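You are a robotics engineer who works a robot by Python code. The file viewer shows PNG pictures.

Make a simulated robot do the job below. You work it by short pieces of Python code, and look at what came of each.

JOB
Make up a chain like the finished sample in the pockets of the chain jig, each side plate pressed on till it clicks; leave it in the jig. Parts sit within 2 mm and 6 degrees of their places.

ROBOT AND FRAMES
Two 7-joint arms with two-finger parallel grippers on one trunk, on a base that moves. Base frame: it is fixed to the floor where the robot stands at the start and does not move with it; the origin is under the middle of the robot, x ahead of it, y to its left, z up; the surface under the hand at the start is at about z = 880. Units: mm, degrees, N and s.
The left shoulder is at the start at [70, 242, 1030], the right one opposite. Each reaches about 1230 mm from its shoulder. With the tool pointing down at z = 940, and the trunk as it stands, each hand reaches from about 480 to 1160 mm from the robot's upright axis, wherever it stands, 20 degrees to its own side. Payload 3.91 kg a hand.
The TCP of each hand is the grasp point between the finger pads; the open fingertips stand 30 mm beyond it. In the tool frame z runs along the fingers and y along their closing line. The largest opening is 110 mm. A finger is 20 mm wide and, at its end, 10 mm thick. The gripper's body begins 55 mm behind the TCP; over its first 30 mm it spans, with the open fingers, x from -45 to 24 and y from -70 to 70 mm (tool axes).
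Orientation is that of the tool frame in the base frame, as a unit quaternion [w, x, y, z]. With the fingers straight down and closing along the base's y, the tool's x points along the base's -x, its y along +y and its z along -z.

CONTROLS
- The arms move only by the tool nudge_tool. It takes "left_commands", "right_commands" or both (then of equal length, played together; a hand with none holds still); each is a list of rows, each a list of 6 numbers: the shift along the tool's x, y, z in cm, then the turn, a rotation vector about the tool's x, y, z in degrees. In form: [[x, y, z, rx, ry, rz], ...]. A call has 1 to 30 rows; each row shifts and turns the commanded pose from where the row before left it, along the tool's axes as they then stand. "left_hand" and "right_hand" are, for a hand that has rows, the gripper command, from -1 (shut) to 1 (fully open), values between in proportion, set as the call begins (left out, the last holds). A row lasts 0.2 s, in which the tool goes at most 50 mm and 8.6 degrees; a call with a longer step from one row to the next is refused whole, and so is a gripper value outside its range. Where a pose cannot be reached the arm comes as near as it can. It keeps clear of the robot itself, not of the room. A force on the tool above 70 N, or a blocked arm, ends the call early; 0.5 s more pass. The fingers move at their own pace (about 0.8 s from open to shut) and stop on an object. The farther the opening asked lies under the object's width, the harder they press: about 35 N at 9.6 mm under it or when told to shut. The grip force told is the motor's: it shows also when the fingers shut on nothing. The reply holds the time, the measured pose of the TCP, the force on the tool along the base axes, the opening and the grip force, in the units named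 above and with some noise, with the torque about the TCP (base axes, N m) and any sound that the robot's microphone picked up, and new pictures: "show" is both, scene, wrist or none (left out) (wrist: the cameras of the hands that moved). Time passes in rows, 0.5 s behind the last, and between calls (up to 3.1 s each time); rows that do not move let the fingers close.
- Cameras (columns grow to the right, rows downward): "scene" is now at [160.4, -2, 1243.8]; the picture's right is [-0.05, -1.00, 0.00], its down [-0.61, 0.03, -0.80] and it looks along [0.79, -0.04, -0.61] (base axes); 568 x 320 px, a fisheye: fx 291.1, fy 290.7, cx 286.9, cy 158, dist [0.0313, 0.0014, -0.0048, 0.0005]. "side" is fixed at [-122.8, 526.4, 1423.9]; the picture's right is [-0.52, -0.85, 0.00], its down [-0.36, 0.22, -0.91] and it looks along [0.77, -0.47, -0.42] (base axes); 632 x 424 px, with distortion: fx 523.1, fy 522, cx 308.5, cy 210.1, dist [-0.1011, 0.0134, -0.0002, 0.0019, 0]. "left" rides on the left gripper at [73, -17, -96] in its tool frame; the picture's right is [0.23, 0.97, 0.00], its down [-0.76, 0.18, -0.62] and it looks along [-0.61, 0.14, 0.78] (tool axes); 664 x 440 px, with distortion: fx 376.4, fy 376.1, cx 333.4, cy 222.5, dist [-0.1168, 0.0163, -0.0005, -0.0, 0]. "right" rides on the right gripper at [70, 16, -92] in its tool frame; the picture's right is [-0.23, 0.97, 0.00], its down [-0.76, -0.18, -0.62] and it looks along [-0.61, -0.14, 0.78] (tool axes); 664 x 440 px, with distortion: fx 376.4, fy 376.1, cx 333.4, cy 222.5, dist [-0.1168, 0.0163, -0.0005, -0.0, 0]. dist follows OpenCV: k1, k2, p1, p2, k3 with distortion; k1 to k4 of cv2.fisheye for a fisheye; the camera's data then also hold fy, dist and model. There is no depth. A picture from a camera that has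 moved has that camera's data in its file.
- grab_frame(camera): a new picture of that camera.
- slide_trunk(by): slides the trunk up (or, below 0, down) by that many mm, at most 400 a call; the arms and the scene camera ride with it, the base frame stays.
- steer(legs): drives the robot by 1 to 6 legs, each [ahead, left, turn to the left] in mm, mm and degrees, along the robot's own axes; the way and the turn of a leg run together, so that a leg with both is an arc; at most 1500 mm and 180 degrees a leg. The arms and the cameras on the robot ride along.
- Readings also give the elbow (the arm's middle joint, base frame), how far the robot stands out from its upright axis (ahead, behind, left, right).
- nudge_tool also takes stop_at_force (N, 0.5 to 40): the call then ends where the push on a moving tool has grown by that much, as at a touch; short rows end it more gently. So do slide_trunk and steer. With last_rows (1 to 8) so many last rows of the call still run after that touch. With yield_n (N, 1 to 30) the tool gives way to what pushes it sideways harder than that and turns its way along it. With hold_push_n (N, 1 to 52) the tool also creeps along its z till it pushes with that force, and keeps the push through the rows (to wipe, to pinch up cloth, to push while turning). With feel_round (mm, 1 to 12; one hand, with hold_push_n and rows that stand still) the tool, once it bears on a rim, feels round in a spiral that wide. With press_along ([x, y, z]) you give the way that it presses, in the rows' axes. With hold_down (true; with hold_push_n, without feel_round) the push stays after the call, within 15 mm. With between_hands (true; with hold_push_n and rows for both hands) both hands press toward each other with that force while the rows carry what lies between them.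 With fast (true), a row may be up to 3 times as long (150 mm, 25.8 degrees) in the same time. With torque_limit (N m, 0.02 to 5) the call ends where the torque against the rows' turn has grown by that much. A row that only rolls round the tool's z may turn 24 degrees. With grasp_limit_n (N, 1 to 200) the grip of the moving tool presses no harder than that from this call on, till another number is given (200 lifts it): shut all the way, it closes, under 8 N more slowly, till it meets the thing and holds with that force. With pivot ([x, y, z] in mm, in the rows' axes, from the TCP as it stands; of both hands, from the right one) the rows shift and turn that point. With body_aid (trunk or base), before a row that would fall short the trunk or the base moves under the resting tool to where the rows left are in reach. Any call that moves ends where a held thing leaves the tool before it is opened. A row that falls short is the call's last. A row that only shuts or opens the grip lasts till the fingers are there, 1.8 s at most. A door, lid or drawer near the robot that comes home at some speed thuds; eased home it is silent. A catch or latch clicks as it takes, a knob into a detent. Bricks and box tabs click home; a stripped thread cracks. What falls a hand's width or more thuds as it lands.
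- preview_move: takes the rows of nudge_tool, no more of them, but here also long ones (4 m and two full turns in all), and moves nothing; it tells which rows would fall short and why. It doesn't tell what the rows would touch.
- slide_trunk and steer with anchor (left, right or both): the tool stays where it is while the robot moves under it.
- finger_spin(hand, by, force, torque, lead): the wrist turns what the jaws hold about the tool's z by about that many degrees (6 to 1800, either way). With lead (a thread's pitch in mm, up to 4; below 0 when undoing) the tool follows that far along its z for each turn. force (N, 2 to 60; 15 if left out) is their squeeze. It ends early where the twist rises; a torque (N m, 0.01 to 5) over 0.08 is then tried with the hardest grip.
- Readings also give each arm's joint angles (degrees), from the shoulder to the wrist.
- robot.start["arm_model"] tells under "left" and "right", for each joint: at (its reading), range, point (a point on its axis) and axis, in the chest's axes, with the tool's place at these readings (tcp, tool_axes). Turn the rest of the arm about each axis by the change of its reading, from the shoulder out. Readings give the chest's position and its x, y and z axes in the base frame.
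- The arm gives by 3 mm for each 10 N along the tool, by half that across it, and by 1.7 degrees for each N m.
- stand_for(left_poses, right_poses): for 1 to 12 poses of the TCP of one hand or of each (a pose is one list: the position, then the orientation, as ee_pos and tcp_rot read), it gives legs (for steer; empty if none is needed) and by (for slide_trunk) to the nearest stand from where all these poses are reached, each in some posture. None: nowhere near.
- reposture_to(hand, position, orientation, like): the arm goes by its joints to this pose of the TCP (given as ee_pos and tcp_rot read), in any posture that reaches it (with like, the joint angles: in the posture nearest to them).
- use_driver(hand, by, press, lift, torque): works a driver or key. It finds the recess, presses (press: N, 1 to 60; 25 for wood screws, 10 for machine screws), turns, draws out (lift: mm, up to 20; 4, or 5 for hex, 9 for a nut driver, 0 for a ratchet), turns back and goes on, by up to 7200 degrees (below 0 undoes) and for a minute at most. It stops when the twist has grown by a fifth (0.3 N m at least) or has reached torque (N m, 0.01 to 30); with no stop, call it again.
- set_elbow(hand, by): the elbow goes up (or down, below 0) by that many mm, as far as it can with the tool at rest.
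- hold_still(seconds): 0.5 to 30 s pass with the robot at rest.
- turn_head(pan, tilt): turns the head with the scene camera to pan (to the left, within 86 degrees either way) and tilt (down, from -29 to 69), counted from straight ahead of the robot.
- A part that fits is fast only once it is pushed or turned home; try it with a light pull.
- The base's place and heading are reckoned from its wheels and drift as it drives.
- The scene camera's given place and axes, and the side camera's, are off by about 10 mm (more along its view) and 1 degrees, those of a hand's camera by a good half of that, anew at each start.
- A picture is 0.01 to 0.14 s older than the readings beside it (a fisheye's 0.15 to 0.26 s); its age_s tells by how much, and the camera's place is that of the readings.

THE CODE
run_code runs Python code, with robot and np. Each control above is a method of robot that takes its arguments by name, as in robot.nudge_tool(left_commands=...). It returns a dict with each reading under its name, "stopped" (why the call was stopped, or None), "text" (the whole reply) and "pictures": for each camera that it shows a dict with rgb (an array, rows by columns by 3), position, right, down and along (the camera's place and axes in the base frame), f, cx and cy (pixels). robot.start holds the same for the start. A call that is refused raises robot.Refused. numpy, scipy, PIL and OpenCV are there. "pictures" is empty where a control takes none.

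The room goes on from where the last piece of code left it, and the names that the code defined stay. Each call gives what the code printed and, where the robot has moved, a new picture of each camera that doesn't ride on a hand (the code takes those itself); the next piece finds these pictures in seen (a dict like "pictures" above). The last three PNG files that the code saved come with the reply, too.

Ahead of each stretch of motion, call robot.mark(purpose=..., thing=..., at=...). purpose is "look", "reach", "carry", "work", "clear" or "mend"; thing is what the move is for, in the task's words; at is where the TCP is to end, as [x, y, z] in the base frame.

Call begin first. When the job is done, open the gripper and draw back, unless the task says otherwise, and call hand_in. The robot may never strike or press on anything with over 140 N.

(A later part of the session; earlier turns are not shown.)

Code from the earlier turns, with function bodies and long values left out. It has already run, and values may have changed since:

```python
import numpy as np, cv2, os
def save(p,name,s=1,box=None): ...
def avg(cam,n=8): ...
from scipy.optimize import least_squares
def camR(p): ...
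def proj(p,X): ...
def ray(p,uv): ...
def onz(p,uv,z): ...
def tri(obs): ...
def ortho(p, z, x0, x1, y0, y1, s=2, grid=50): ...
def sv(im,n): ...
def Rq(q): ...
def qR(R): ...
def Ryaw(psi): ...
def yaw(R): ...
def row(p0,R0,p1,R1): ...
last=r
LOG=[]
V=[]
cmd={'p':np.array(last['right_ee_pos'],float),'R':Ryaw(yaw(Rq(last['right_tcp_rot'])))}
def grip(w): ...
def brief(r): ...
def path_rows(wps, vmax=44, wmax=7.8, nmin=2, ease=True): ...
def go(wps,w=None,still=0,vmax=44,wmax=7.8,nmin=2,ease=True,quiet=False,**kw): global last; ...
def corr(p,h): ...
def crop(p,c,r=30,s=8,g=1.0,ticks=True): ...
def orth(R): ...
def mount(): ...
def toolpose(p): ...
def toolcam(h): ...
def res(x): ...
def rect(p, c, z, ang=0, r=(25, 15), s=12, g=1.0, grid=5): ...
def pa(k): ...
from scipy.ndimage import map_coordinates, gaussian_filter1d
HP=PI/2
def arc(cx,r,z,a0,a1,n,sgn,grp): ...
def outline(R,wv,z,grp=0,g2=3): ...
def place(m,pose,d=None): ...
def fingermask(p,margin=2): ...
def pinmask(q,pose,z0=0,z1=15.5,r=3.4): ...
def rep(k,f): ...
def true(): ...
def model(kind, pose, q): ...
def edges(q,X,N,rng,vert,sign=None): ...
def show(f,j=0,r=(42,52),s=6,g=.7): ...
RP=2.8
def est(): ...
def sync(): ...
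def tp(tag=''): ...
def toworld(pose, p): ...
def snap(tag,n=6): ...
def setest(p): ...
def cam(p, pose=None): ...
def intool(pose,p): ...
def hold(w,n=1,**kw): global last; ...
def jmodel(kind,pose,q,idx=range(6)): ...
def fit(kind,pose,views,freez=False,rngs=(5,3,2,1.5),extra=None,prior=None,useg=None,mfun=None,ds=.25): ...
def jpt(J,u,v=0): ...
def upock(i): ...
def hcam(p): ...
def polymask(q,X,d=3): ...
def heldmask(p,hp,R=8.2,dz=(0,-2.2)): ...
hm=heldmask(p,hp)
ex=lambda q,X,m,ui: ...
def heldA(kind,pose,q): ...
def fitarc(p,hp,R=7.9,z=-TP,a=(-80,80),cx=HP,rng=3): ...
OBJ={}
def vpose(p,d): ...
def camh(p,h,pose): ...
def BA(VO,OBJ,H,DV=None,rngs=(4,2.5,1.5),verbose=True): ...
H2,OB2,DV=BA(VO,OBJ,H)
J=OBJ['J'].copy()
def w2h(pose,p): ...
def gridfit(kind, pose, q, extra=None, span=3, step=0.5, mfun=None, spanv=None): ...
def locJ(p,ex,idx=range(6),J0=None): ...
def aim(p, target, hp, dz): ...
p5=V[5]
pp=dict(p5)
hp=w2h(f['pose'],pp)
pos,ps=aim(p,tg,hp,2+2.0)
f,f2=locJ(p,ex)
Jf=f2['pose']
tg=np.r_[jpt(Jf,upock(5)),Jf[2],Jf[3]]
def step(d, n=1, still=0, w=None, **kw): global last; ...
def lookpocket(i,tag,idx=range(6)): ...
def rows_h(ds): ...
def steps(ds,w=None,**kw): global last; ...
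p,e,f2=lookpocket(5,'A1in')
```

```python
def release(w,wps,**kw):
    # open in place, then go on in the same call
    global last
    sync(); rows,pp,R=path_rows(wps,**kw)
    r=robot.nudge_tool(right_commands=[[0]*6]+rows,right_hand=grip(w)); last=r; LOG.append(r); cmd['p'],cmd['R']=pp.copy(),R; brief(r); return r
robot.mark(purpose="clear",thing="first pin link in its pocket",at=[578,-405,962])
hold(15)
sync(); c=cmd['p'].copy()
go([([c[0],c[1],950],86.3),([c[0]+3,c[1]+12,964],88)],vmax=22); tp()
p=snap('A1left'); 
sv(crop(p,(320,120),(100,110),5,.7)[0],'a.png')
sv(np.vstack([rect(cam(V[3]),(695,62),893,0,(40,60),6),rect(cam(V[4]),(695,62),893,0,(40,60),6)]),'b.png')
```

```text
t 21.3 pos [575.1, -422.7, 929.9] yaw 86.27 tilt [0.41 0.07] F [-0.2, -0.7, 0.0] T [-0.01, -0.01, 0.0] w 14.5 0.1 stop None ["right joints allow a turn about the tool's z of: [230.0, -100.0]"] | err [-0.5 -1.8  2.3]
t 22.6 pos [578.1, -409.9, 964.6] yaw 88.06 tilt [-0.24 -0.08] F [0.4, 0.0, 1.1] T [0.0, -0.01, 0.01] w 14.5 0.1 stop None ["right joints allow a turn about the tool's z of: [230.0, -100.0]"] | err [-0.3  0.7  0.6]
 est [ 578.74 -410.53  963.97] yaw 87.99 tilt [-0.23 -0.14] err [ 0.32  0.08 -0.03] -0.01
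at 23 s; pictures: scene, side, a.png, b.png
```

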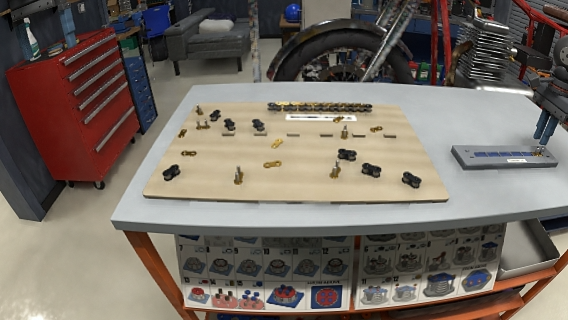

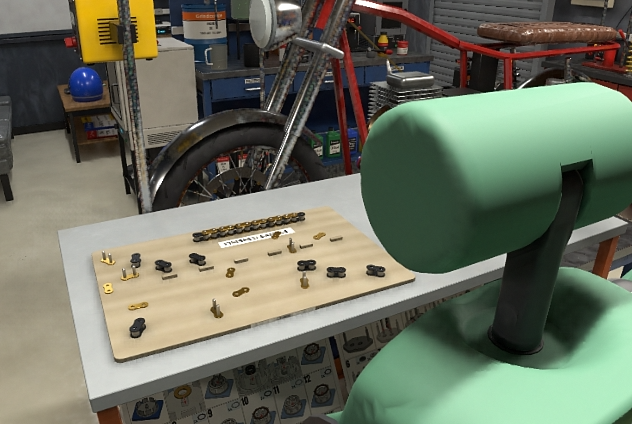

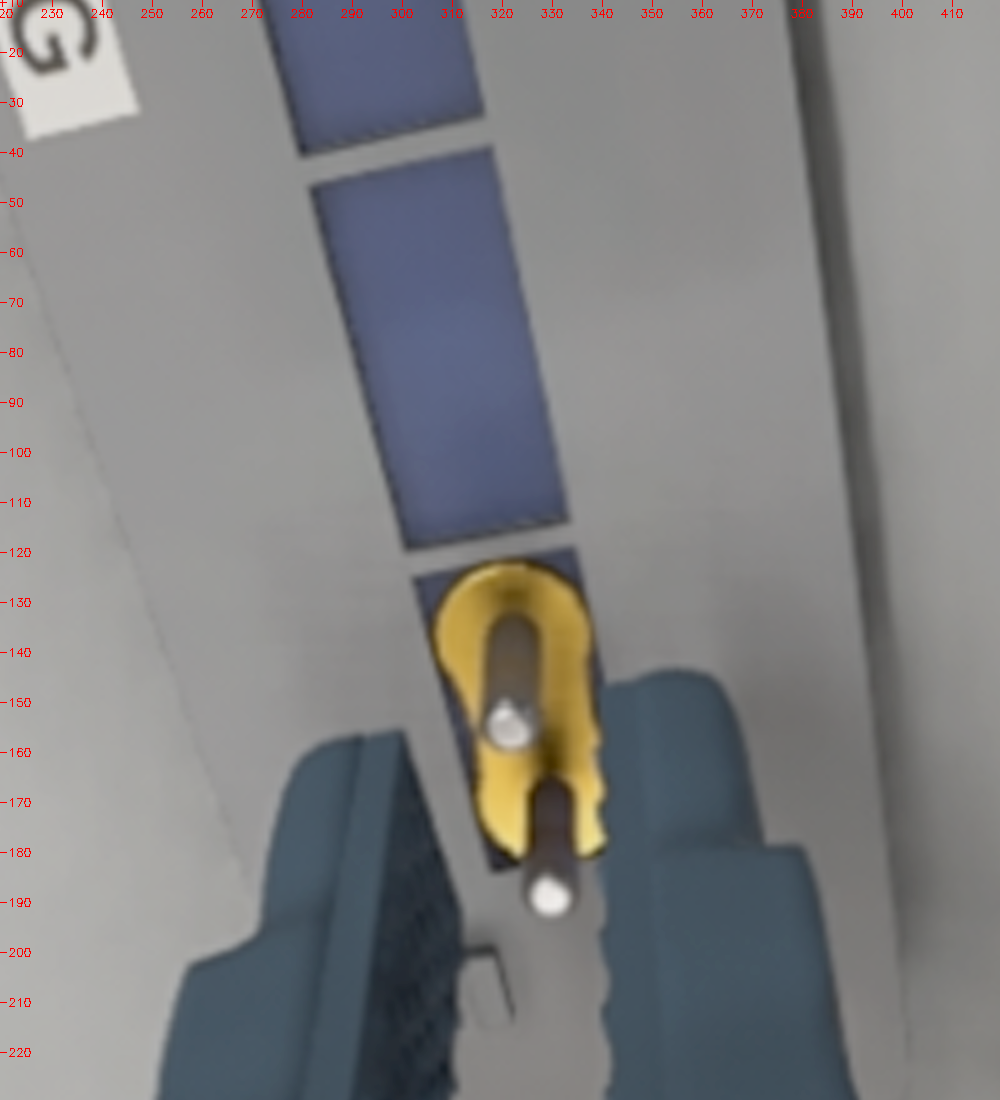

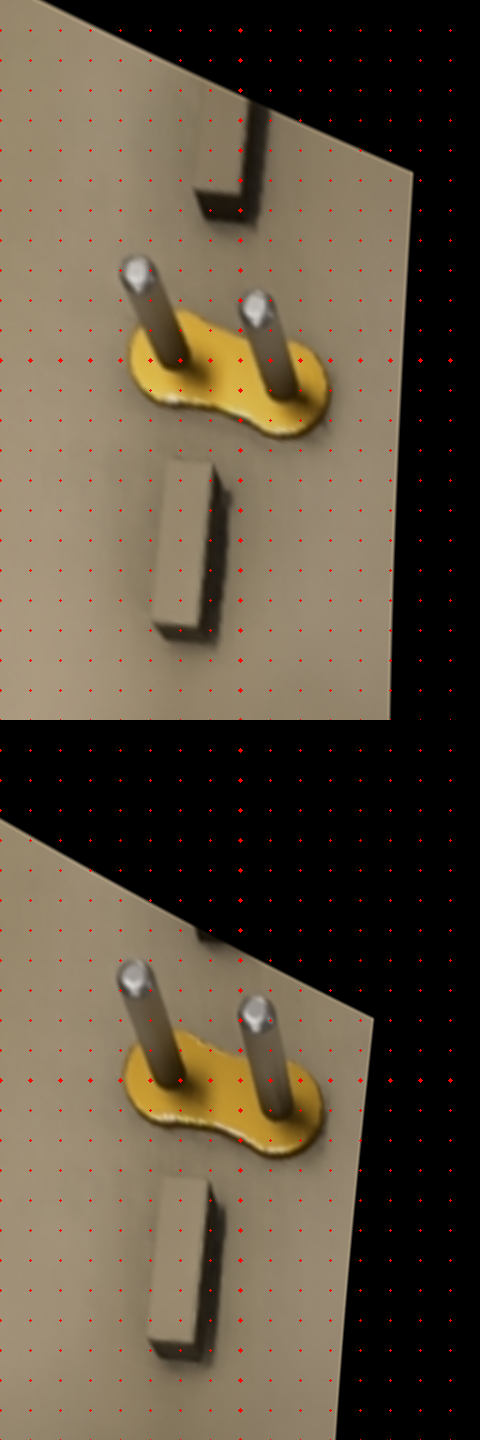

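```python
ZK={'A':890.5,'B':902.2,'C':889.8}
def near(a,ref=86): return (a-ref+90)%180-90+ref
def loc(k,p,span=3,pose=None,extra=None,dth=(0,)):
    q=cam(p); p0=np.array(OBJ[k] if pose is None else pose,float); best=None
    if pose is None: p0[2]=ZK[k[0]]
    for d in dth:
        g=gridfit(k[0],p0+[0,0,0,d],q,extra,span,.5); f=fit(k[0],g,[q],rngs=(3,2,1.5) if len(dth)==1 else (4,3,2,1.5),extra=extra,ds=.15)
        sc=sum(f['ob'][0][3][f['ob'][0][0]])/(f['rms']+.3)
        if best is None or sc>best[0]: best=(sc,f)
    f=best[1]; f['pose'][3]=near(f['pose'][3],p0[3]); rep(k,f); return f
def transit(target,ps,w=None,z=968,first=None,**kw):
    sync(); c=cmd['p'].copy(); y0=yaw(cmd['R']); y0+=360*(y0<-90); t=np.array(target,float); d=t[:2]-c[:2]; L=np.linalg.norm(d); u=d/L; wps=[]
    if first is not None and c[2]<first: wps.append(([c[0],c[1],first],y0))
    wps+=[(np.r_[c[:2]+u*min(25,L*.2),z],y0+(ps-y0)*.06),(np.r_[t[:2]-u*min(30,L*.25),z],y0+(ps-y0)*.95),(t,ps)]
    return go(wps,w=w,**kw)
k='A2'; o=OBJ[k]; ps=near(o[3])
robot.mark(purpose="reach",thing="second pin link",at=[o[0],o[1],927])
transit([o[0],o[1],950],ps,w=20); tp()
p=snap(k+'hover'); f=loc(k,p); print(w2h(f['pose'],p).round(2))
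sv(show(f,0,(50,55),7),'a.png'); save(p,'b.png',2)
```

```text
t 26.3 pos [693.4, 63.3, 949.9] yaw 163.79 tilt [-0.13 -0.1 ] F [0.3, -0.4, -0.8] T [0.03, 0.01, 0.0] w 19.7 0.1 stop None ["right joints allow a turn about the tool's z of: [280.0, -70.0]"] | err [ 1.2  0.6 -0.1]
 est [693.74  63.42 949.3 ] yaw 163.67 tilt [-0.08 -0.13] err [ 1.59  0.7  -0.7 ] -0.26
A2 [691.51  62.87 890.5  -18.21] rms 0.57 n 67 [[-0.19, 0.39, -0.62, 0.12]]
[  1.95   1.   -58.8   -1.88]
at 26 s; pictures: scene, side, a.png, b.png
```

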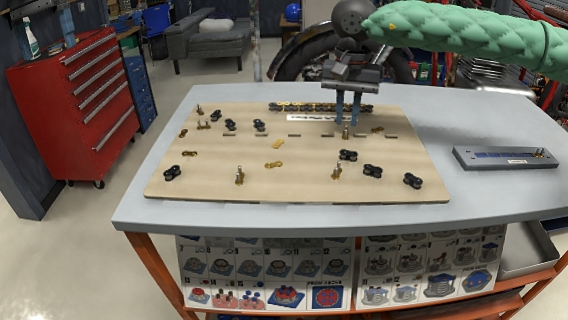

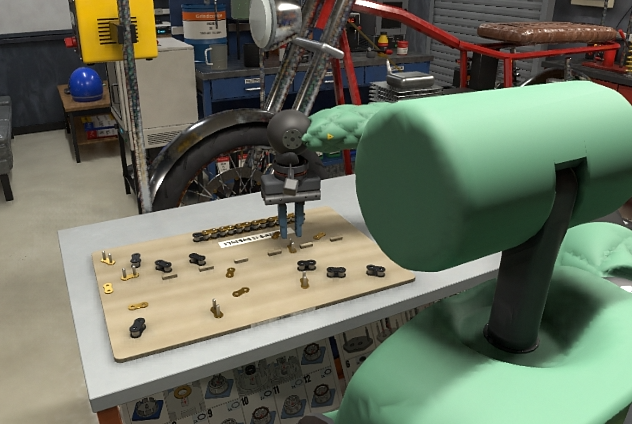

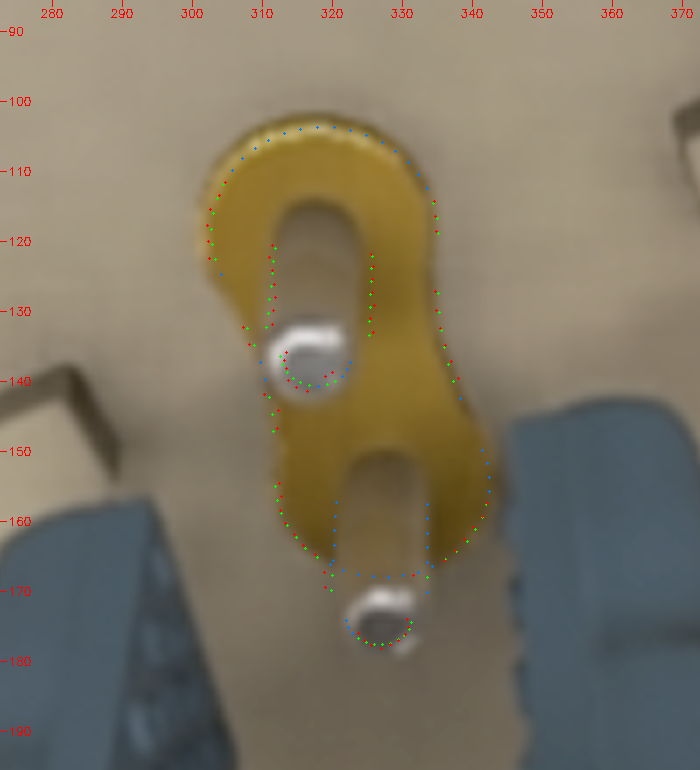

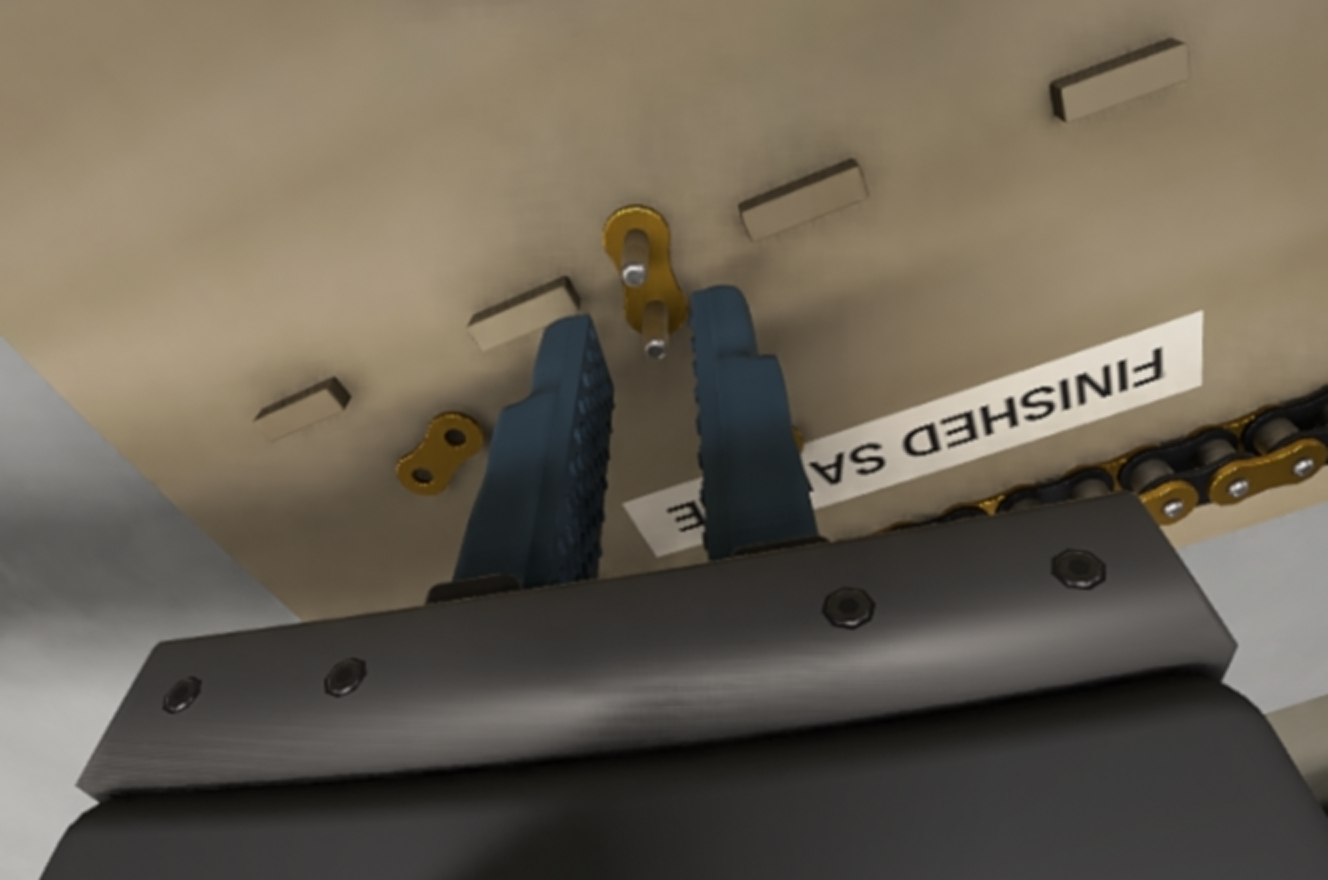

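```python
def feat(q,kind):
    im=q['rgb'].astype(np.float32)
    if kind in 'AC':
        return np.dstack([170*im[...,2]/(im[...,0]+6),.45*np.sqrt(im.mean(2)*255),0*im[...,0]]).astype(np.float32)
    return np.sqrt(im*255)
def localcam(pose,q):
    c,s=np.cos(np.radians(pose[3])),np.sin(np.radians(pose[3])); cp=q['position']-pose[:3]; return np.array([c*cp[0]+s*cp[1],-s*cp[0]+c*cp[1],cp[2]])
def silh(pts,cp,t,rho,both=True):
    o=[]
    for x,y,z,nx,ny,g in pts:
        v=cp-[x,y,z]; a=(v[0]*nx+v[1]*ny)/np.hypot(nx,ny); ph=np.arctan2(a,v[2])   # >0: wall faces the camera
        if ph>0 and not both and ph>.13: continue
        zc=z-(t-rho) if (ph>0 and both) else z-rho
        dr=-rho+rho*np.cos(ph); o.append([x+nx*dr,y+ny*dr,zc-rho*np.sin(ph),nx,ny,g,0])
    return o
SH={'A':(7.9,6.2,2.0,.6),'C':(7.9,6.2,2.0,.3),'B':(8.9,7.1,2.0,.5)}; RH={'B':3.1,'C':3.17}
def model(kind,pose,q):
    cp=localcam(pose,q); R,wv,t,rho=SH[kind]
    o=silh(outline(R,wv,0),cp,t,rho,both=kind!='B')
    for cx in (HP,-HP):
        a=np.degrees(np.arctan2(cp[1],cp[0]-cx))
        if kind=='A':
            o+=[list(v)+[0] for v in arc(cx,RP,0,a-75,a+75,9,1,2)]
            for sg in (1,-1):
                tt=np.radians(a+sg*88)
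                for z in np.linspace(2,14,7): o.append([cx+RP*np.cos(tt),RP*np.sin(tt),z,np.cos(tt),np.sin(tt),1,1])
        elif kind=='B': o+=[list(v)+[0] for v in arc(cx,RH['B'],0,0,360,24,-1,1)]
        else: o+=[list(v)+[0] for v in arc(cx,RH['C'],0,a-85,a+85,13,-1,1)]+[list(v)+[0] for v in arc(cx,RH['C'],-t,a+115,a+245,9,-1,2)]
    return np.array(o)
def edges(q,X,N,rng,vert,sign=None,im=None):
    uv=proj(q,X); T=np.cross([0,0,1.],N); T[vert>0]=[0,0,1]; t=proj(q,X+.05*T)-uv; t/=np.linalg.norm(t,axis=1,keepdims=True)
    n=np.c_[t[:,1],-t[:,0]]; n*=np.sign(np.sum(n*(proj(q,X+.05*N)-uv),1))[:,None]
    ss=np.arange(-rng-2,rng+2.01,.25); im=feat(q,'J') if im is None else im
    pr=0
    for o in (-.7,0,.7):
        G=uv[:,None]+n[:,None]*ss[None,:,None]+o*t[:,None]
        pr=pr+cv2.remap(im,G[...,0].astype(np.float32),G[...,1].astype(np.float32),cv2.INTER_CUBIC)/3
    g=gaussian_filter1d(pr,2,axis=1,order=1)*4
    gm=np.linalg.norm(g,axis=2)
    if sign is not None:
        sg=np.asarray(sign)[:,None]; gm=np.where(sg*g.sum(2)<0,0,gm)
    sc=gm*np.exp(-.5*(ss/rng)**2); pk=(gm>=np.roll(gm,1,1))&(gm>=np.roll(gm,-1,1))&(np.abs(ss)<=rng)
    i=np.argmax(sc*pk,1); i=np.clip(i,1,len(ss)-2); k=np.arange(len(i)); a,b,c=gm[k,i-1],gm[k,i],gm[k,i+1]
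    off=ss[i]+.25*np.clip(.5*(a-c)/(a-2*b+c-1e-9),-1,1)
    return uv+n*off[:,None],n,b*pk[k,i]
def visible(kind,pose,q,m,X,fm,extra,b=4):
    vd=q['position']-X; vd/=np.linalg.norm(vd,axis=1,keepdims=True); uv=proj(q,X); ui=np.clip(np.round(uv).astype(int),0,[663,439]); g=m[:,5]
    ok=(uv[:,0]>b)&(uv[:,0]<663-b)&(uv[:,1]>b)&(uv[:,1]<439-b)&(fm[ui[:,1],ui[:,0]]==0)&(-vd@q['along']>.6)
    if kind=='A': ok&=(g==2)|(g==1)|(pinmask(q,pose)[ui[:,1],ui[:,0]]==0)
    if extra is not None: ok&=extra(q,X,m,ui)
    return ok
def fit(kind,pose,views,freez=False,rngs=(5,3,2,1.5),extra=None,prior=None,useg=None,mfun=None,ds=.25):
    pose=np.array(pose,float); D=np.zeros((len(views),4)); p00=pose.copy()
    fm=[fingermask(q) for q in views]; F=[feat(q,kind) for q in views]
    if kind=='J' and mfun is None: mfun=jmodel
    for rng in rngs:
        ob=[]
        for j,q in enumerate(views):
            m=(mfun or model)(kind,pose,q); X,N=place(m,pose,D[j]); g=m[:,5]
            ok=visible(kind,pose,q,m,X,fm[j],extra)
            if useg is not None: ok&=np.isin(g,useg)
            sign=np.ones(len(g)) if kind=='J' else None
            e,n,st=edges(q,X,N,rng,m[:,6],sign=sign,im=F[j]); ok&=st>2.0
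            ob.append((ok,e,n,np.minimum(st/(20 if kind in 'AC' else 10),1)**.5,m))
        def rs(x):
            out=[]
            for j,(q,(ok,e,n,w,m)) in enumerate(zip(views,ob)):
                X,_=place(m[ok],x[:4],x[4+4*j:8+4*j]); out.append(np.sum((proj(q,X)-e[ok])*n[ok],1)*w[ok])
            out.append(x[4:]/(.1 if rng>2.5 else ds)*.5); out.append([(x[2]-p00[2])*(.01 if freez else 100)])
            out.append((x[[0,1,3]]-p00[[0,1,3]])*(.01 if prior is None else prior))
            return np.concatenate(out)
        s=least_squares(rs,np.r_[pose,D.ravel()],loss='soft_l1',f_scale=.35); pose=s.x[:4]; D=s.x[4:].reshape(-1,4)
    n=sum(o[0].sum() for o in ob)
    return dict(pose=pose,D=D,ob=ob,rms=float(np.sqrt(np.mean(s.fun[:n]**2))),n=int(n),views=views)
def gridfit(kind,pose,q,extra=None,span=3,step=.5,mfun=None):
    im=cv2.GaussianBlur(feat(q,kind),(0,0),.8); gx=cv2.Sobel(im,cv2.CV_32F,1,0)/8; gy=cv2.Sobel(im,cv2.CV_32F,0,1)/8
    m=(mfun or (jmodel if kind=='J' else model))(kind,pose,q); X,N=place(m,pose); uv=proj(q,X); fm=fingermask(q)
    ok=visible(kind,pose,q,m,X,fm*0,extra,8)
    T=np.cross([0,0,1.],N); T[m[:,6]>0]=[0,0,1]; t=proj(q,X+.05*T)-uv; t/=np.linalg.norm(t,axis=1,keepdims=True); n=np.c_[t[:,1],-t[:,0]]; n*=np.sign(np.sum(n*(proj(q,X+.05*N)-uv),1))[:,None]
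    X,n=X[ok],n[ok]; d=np.arange(-span,span+.01,step); DD=np.array([(a,b,0) for a in d for b in d])
    U=proj(q,X[None]+DD[:,None]).astype(np.float32)
    G=cv2.remap(gx,U[...,0],U[...,1],1)*n[None,:,0:1]+cv2.remap(gy,U[...,0],U[...,1],1)*n[None,:,1:2]
    v=np.minimum(np.maximum(G.sum(2),0) if kind=='J' else np.linalg.norm(G,axis=2),20); vis=cv2.remap(fm,U[...,0],U[...,1],0)==0
    sc=(v*vis).sum(1)/(vis.sum(1)+10)
    o=np.array(pose,float); o[:3]+=DD[np.argmax(sc)]; return o
ims=[]
for k_,i in (('A2',-1),('A2',3),('A1',3),('A1',4),('A1',5),('A3',2),('C1',-1),('C1',2),('B3',4)):
    f=loc(k_,V[i]); ims.append(show(f,0,(36,43),5))
sv(np.vstack([np.hstack(ims[i:i+3]) for i in (0,3,6)]),'a.png')
```

```text
A2 [691.32  62.79 890.5  -15.94] rms 0.35 n 93 [[-0.0, 0.2, -0.83, 0.06]]
A2 [692.29  62.05 890.5  -16.4 ] rms 0.40 n 98 [[0.27, -0.02, -0.03, 0.58]]
A1 [647.05 -63.21 890.5   12.24] rms 0.36 n 98 [[-0.38, -0.18, -0.18, -0.21]]
A1 [646.03 -62.74 890.5   12.31] rms 0.50 n 89 [[0.29, -0.01, -0.02, 0.61]]
A1 [647.05 -62.45 890.5   12.28] rms 0.57 n 88 [[0.18, 0.05, 0.08, -0.21]]
A3 [566.96 106.77 890.5  -25.88] rms 0.11 n 103 [[0.53, -0.07, -0.13, 0.78]]
C1 [711.2  -18.64 889.8  -70.06] rms 0.35 n 75 [[0.02, 1.28, 0.11, 0.25]]
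C1 [712.02 -19.02 889.8  -69.39] rms 0.23 n 108 [[0.22, 0.53, 0.41, 0.38]]
B3 [610.11  76.01 902.2   67.6 ] rms 0.34 n 83 [[-0.11, 0.23, 0.0, 0.07]]
at 26 s; pictures: a.png
```

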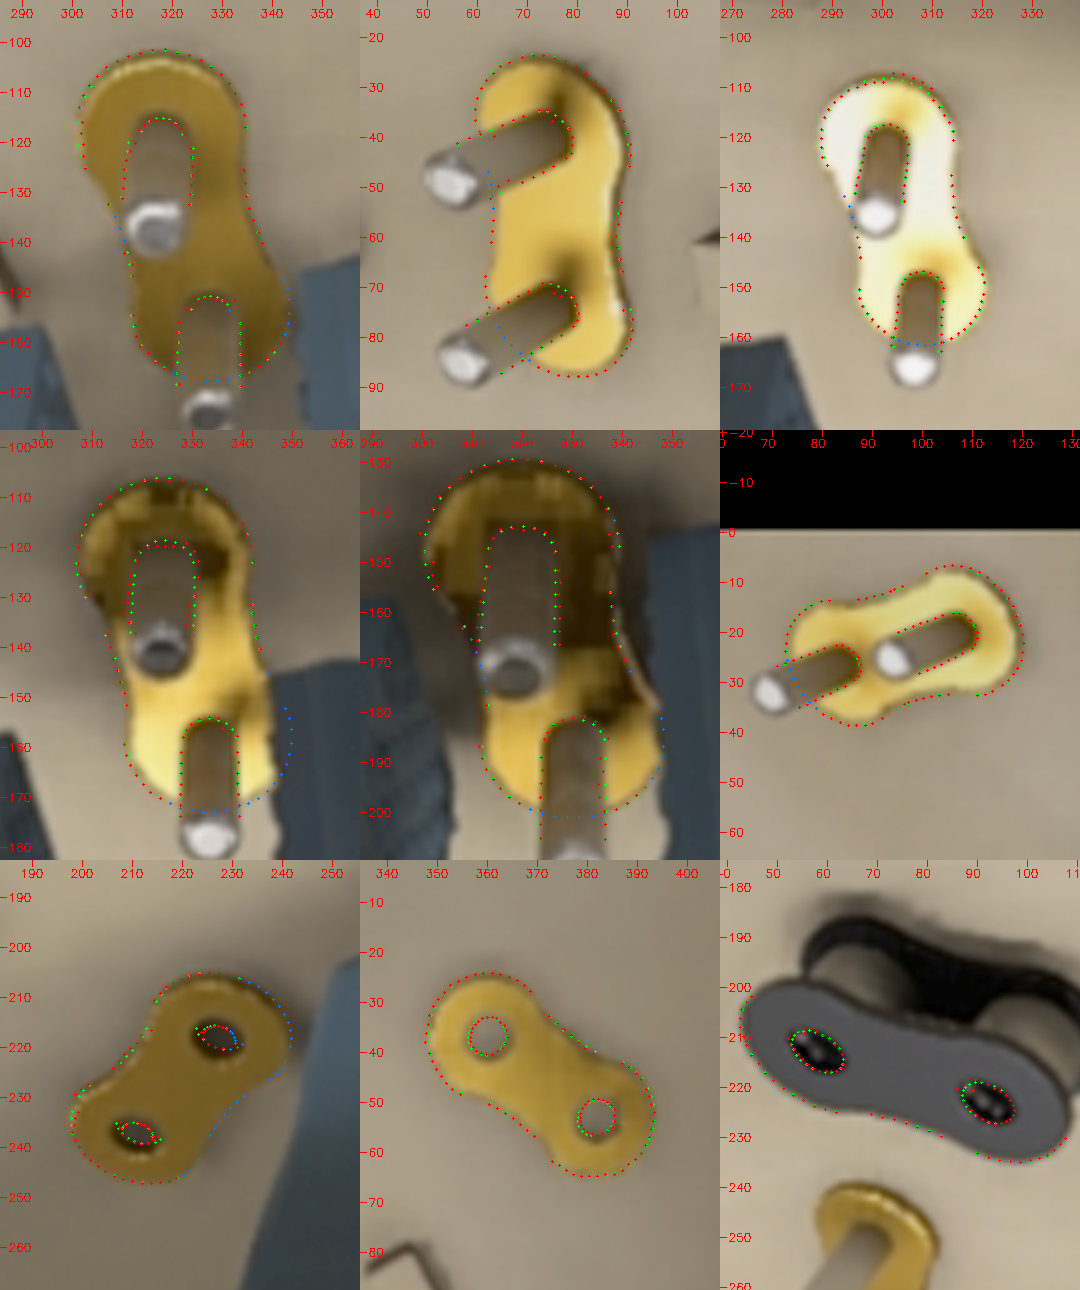

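```python
h2=lambda a:(np.array(a)+.5)/2-.5
for a,b in (((163,117),(579,307)),((168,152),(565,286)),((279,120),(483,350)),((285,160),(469,322))):
    print(tri([(cam(V[4]),h2(a)),(cam(V[-1]),h2(b))])[0].round(1))
k='A2'; p=V[-1]; f=loc(k,p); o=f['pose']; OBJ[k]=o.copy()
sync(); go([([o[0],o[1],935],near(o[3])),([o[0],o[1],927.5],near(o[3]))],w=16,vmax=10); tp()
p=snap(k+'down'); f=loc(k,p); hp=w2h(f['pose'],p); print(hp.round(2))
sv(show(f,0,(50,55),7),'a.png')
```

```text
[690.2  44.6 892. ]
[683.   45.3 893.5]
[687.9  17.2 893.4]
[679.5  18.8 893. ]
A2 [691.32  62.79 890.5  -15.94] rms 0.35 n 93 [[-0.0, 0.2, -0.83, 0.06]]
t 27.4 pos [690.5, 63.8, 928.0] yaw 164.13 tilt [ 0.23 -0.03] F [-0.1, 0.1, 0.7] T [-0.01, -0.02, 0.0] w 15.7 0.0 stop None ["right joints allow a turn about the tool's z of: [280.0, -70.0]"] | err [-0.8  1.   0.5]
 est [690.54  63.32 927.65] yaw 164.15 tilt [ 0.23 -0.03] err [-0.77  0.53  0.15] 0.10
A2 [691.52  63.44 890.5  -16.04] rms 0.55 n 72 [[-0.04, 0.26, -0.31, 0.09]]
[ -0.76  -0.36 -37.15  -0.19]
at 27 s; pictures: scene, side, a.png
```

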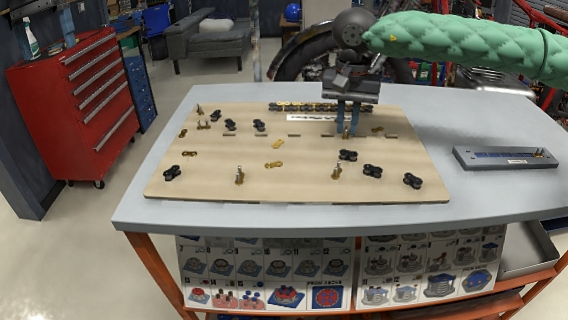

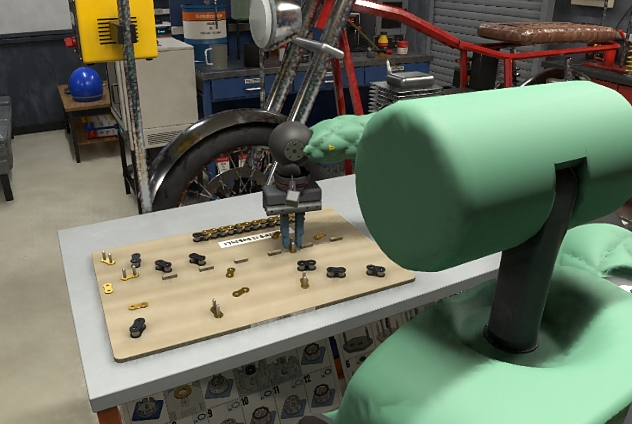

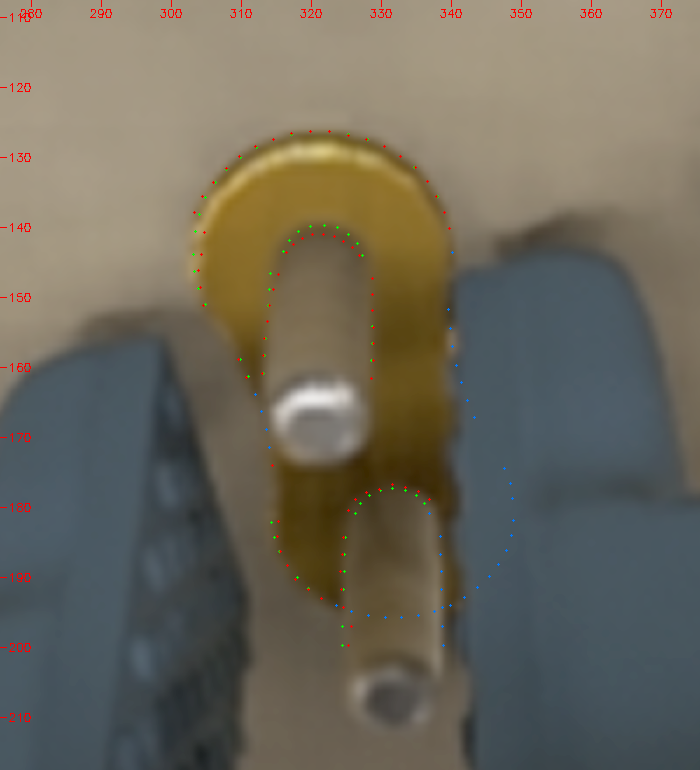

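```python
def inhand(kind,p,hp,yawfix=True,**kw):
    h0=hp.copy()
    if yawfix: h0[3]=0
    f=fit(kind,h0,[hcam(p)],rngs=(3,2,1.5),prior=np.array([.01,.01,30 if yawfix else .01]),ds=.12,**kw); rep('held',f); return f
hold(0); p=snap(k+'grip'); fh=inhand('A',p,hp); hp=fh['pose']; im1=show(fh,0,(40,50),7)
def carryA(i,name):
    global hm
    Pk=jpt(J,upock(i)); pos,ps=aim(None,np.r_[Pk,J[2],J[3]],hp,9)
    robot.mark(purpose="carry",thing=name+" pin link to its pocket in the chain jig",at=[float(pos[0]),float(pos[1]),float(pos[2]-9)])
    transit(pos,ps,first=947,z=968); tp(); hm=heldmask(V[-1],hp)
J=np.array([581.85,-326.1,897.0,86.24])
carryA(4,'second')
p,e,f2=lookpocket(4,k+'hov',range(5)); fh=inhand('A',p,hp)
sv(np.hstack([im1,show(fh,0,(40,50),7)]),'a.png'); sv(show(f2,0,(80,110),4),'b.png')
```

```text
t 28.2 pos [690.5, 63.9, 927.7] yaw 164.13 tilt [ 0.1  -0.13] F [0.2, 0.5, -0.3] T [-0.02, -0.01, 0.0] w 4.8 34.9 stop None ["right joints allow a turn about the tool's z of: [280.0, -70.0]"] | err [-0.8  1.1  0.2]
held [ -1.14   0.14 -37.15   0.  ] rms 0.33 n 33 [[0.05, -0.0, -0.65, 0.0]]
t 31.8 pos [577.6, -383.2, 943.0] yaw 86.51 tilt [0. 0.] F [0.3, -0.7, 0.3] T [-0.03, 0.02, 0.01] w 4.8 35.0 stop None ["right joints allow a turn about the tool's z of: [230.0, -110.0]"] | err [-0.7 -1.2 -0.2]
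 est [ 578.24 -383.    942.92] yaw 86.50 tilt [-0.04  0.01] err [-0.08 -1.   -0.24] 0.26
Jz [ 580.96 -326.01  897.88   86.18] rms 0.12 n 57 [[0.06, 0.03, 0.0, 0.0]]
pocket - held [ 1.03  0.91 -7.88 -0.32]
held [-1.040e+00 -2.000e-02 -3.715e+01 -0.000e+00] rms 0.53 n 34 [[0.23, 0.05, -0.12, 0.0]]
at 32 s; pictures: scene, side, a.png, b.png
```

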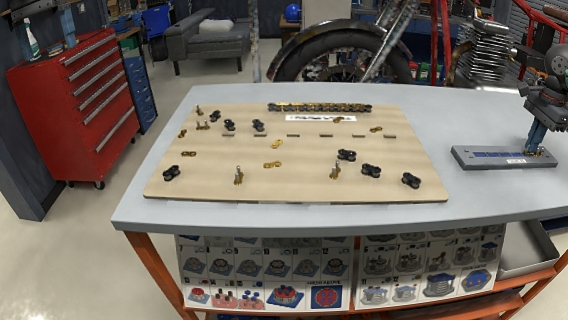

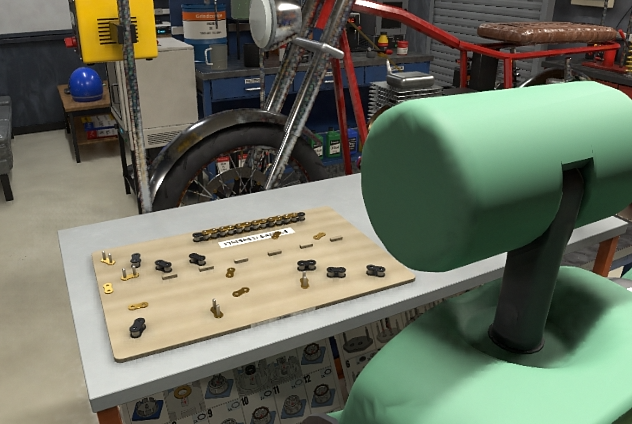

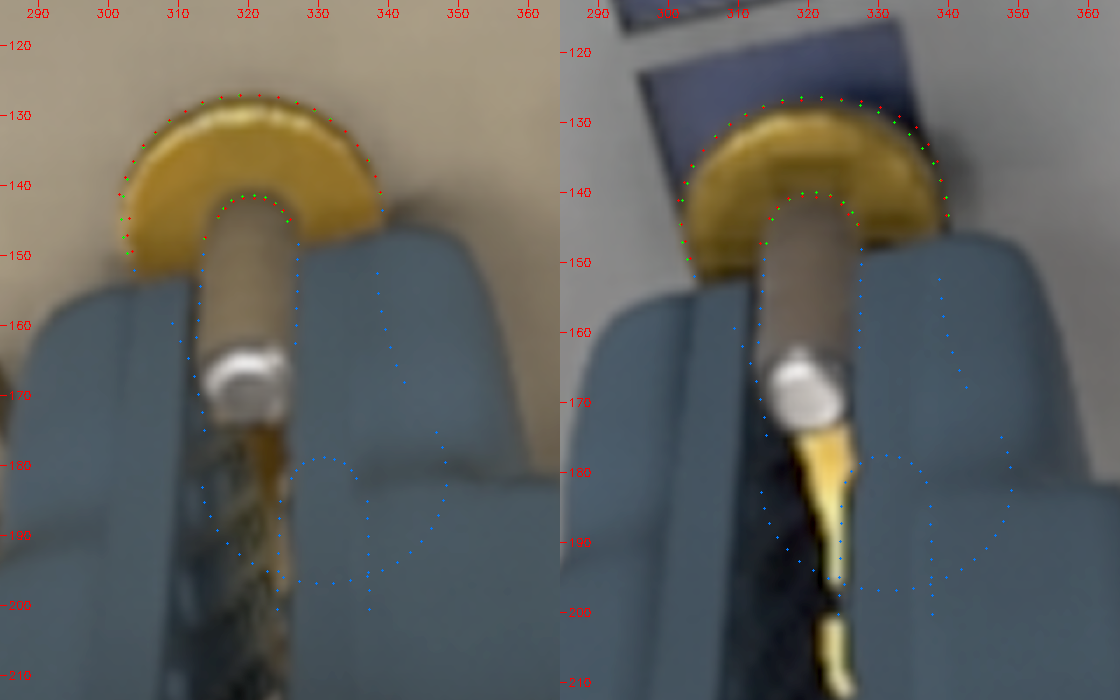

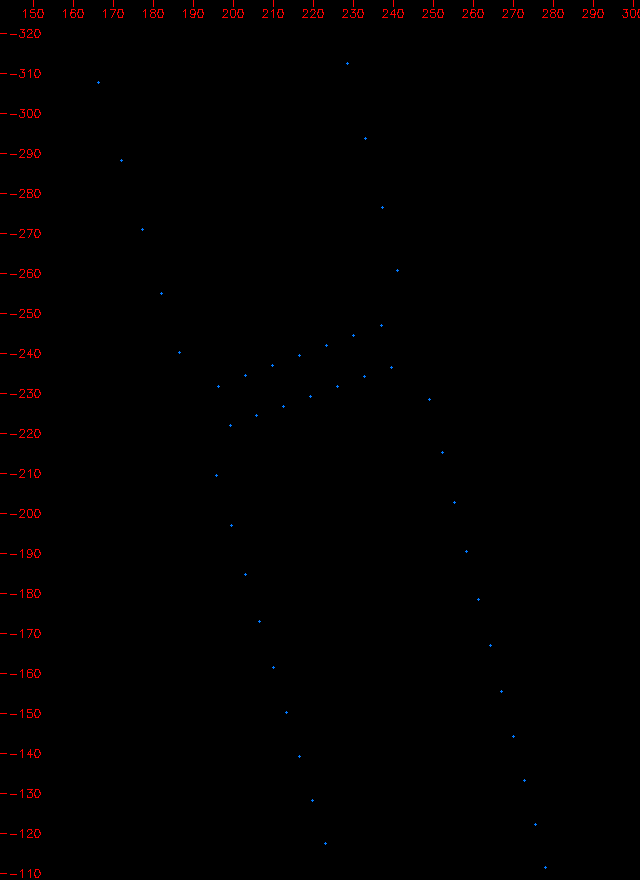

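```python
def seatA(i,e,k):
    idx=range(i+1)
    steps([(e[0]*.7,e[1]*.7,(e[2]+3.3)*.5,e[3]*.7),(e[0]*.3,e[1]*.3,(e[2]+3.3)*.5,e[3]*.3)])
    p,e,f2=lookpocket(i,k+'low',idx)
    if np.hypot(e[0],e[1])>1.0:
        steps([(e[0]*.85,e[1]*.85,min(0,e[2]+2.9))]); p,e,f2=lookpocket(i,k+'low2',idx)
    steps([(e[0]*.85,e[1]*.85,-.2),(0,0,-.7)]+[(0,0,(e[2]-1.1)/4)]*4,stop_at_force=4)
    p,e,f2=lookpocket(i,k+'in',idx)
    sv(crop(p,(320,130),(45,40),10,.7)[0],'a.png'); return e
def brief(r):
    R=Rq(r['right_tcp_rot'])
    t=r['text']; extra=[l for l in t.split('\n') if not any(l.startswith(k) for k in ('left_','right_','trunk','robot x','stands','chest','head','time_s','right joints allow','stopped in'))]
    print('t',r['time_s'],'pos',r['right_ee_pos'],'yaw %.2f'%yaw(R),'tilt',np.degrees(R[:2,2]).round(2),'F',r['right_contact_force'],'T',r['right_wrist_torque'],'w',r['right_gripper_width'],r['right_gripper_force'],'stop',(r['stopped'] or '')[:75],extra)
np.set_printoptions(suppress=True,linewidth=200)
e=seatA(4,e,k)
```

```text
t 32.5 pos [578.3, -380.4, 938.0] yaw 86.03 tilt [-0.16  0.01] F [0.0, -0.4, -0.1] T [-0.01, 0.0, -0.03] w 4.8 34.9 stop  []
Jz [ 581.69 -325.33  896.73   86.11] rms 0.10 n 50 [[0.06, 0.02, 0.0, 0.0]]
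pocket - held [-0.78  0.   -3.46  0.07]
t 34.4 pos [579.3, -382.4, 933.5] yaw 86.03 tilt [-0.16  0.01] F [-0.4, 0.4, -1.0] T [-0.02, 0.01, 0.01] w 4.8 34.7 stop stopped in row 6 (right hand): the force on the tool changed by as much as  []
Jz [ 582.02 -326.18  896.01   86.22] rms 0.07 n 46 [[0.07, 0.03, 0.0, 0.0]]
pocket - held [-0.28  0.16 -0.27  0.21]
at 34 s; pictures: scene, side, a.png
```

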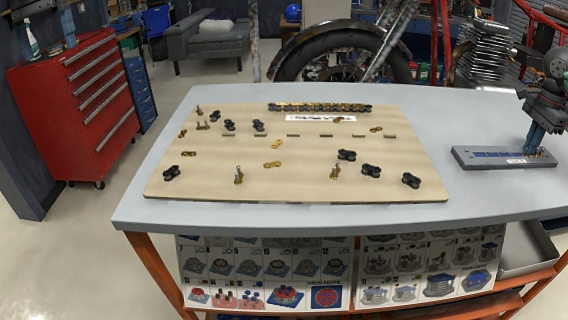

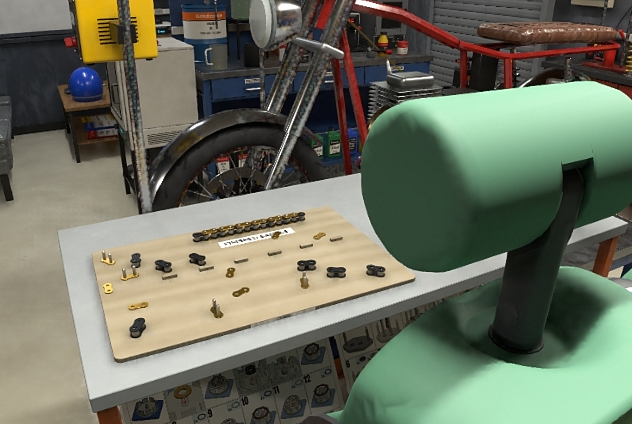

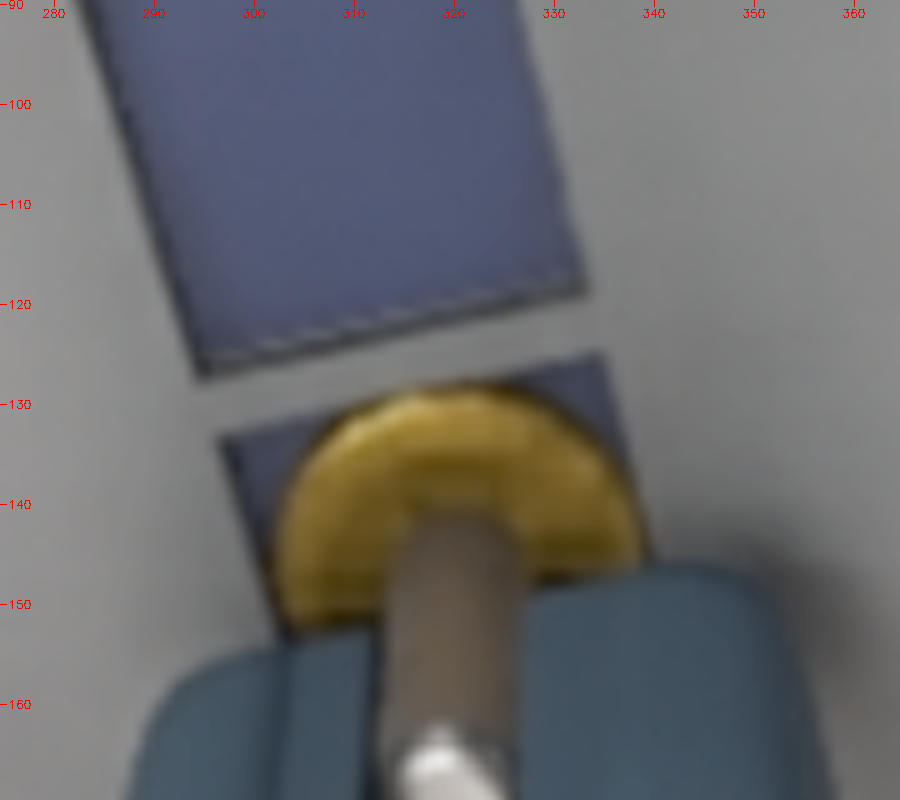

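```python
def letgo(name,w=18):
    c=est()[0]; robot.mark(purpose="clear",thing=name,at=[float(c[0]),float(c[1]),float(c[2]+25)])
    hold(w); return snap('rel')
def fetchA(k,name,zg=925.5,ps=None):
    global hp
    o=OBJ[k]; ps=near(o[3]) if ps is None else ps
    robot.mark(purpose="reach",thing=name+" pin link",at=[float(o[0]),float(o[1]),zg])
    transit([o[0],o[1],948],ps,w=20,first=952); tp()
    p=snap(k+'hover'); f=loc(k,p,span=5,dth=(-5,0,5)); o=f['pose']; OBJ[k]=o.copy(); print(w2h(o,p).round(2))
    return f
def downA(k,zg=925.5):
    global hp
    o=OBJ[k]; sync(); ps=near(o[3],yaw(cmd['R']))
    go([([o[0],o[1],zg+9],ps),([o[0],o[1],zg],ps)],vmax=10)
    p=snap(k+'down'); f=loc(k,p); hp=w2h(f['pose'],p); print(hp.round(2)); return f
pr=letgo('second pin link in its pocket')
k='A3'; f=fetchA(k,'third')
sv(np.hstack([crop(pr,(320,160),(50,55),7,.7)[0],show(f,0,(50,55),7)]),'a.png'); save(V[-1],'b.png',2)
```

```text
t 35.2 pos [578.9, -382.4, 935.6] yaw 86.03 tilt [0.33 0.15] F [-0.7, -1.1, 0.6] T [0.01, -0.01, -0.01] w 17.7 0.1 stop  []
t 39.1 pos [566.5, 107.8, 949.1] yaw 153.87 tilt [-0.28  0.3 ] F [-0.1, 0.0, 0.0] T [0.02, -0.03, -0.02] w 19.4 0.1 stop  []
 est [566.79 108.32 949.25] yaw 153.96 tilt [-0.34  0.25] err [-0.26  0.78  1.25] -0.17
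A3 [566.91 108.05 890.5  -25.32] rms 0.46 n 91 [[0.16, 0.27, -0.58, 0.1]]
[ -0.65   0.27 -58.74   0.72]
at 39 s; pictures: scene, side, a.png, b.png
```

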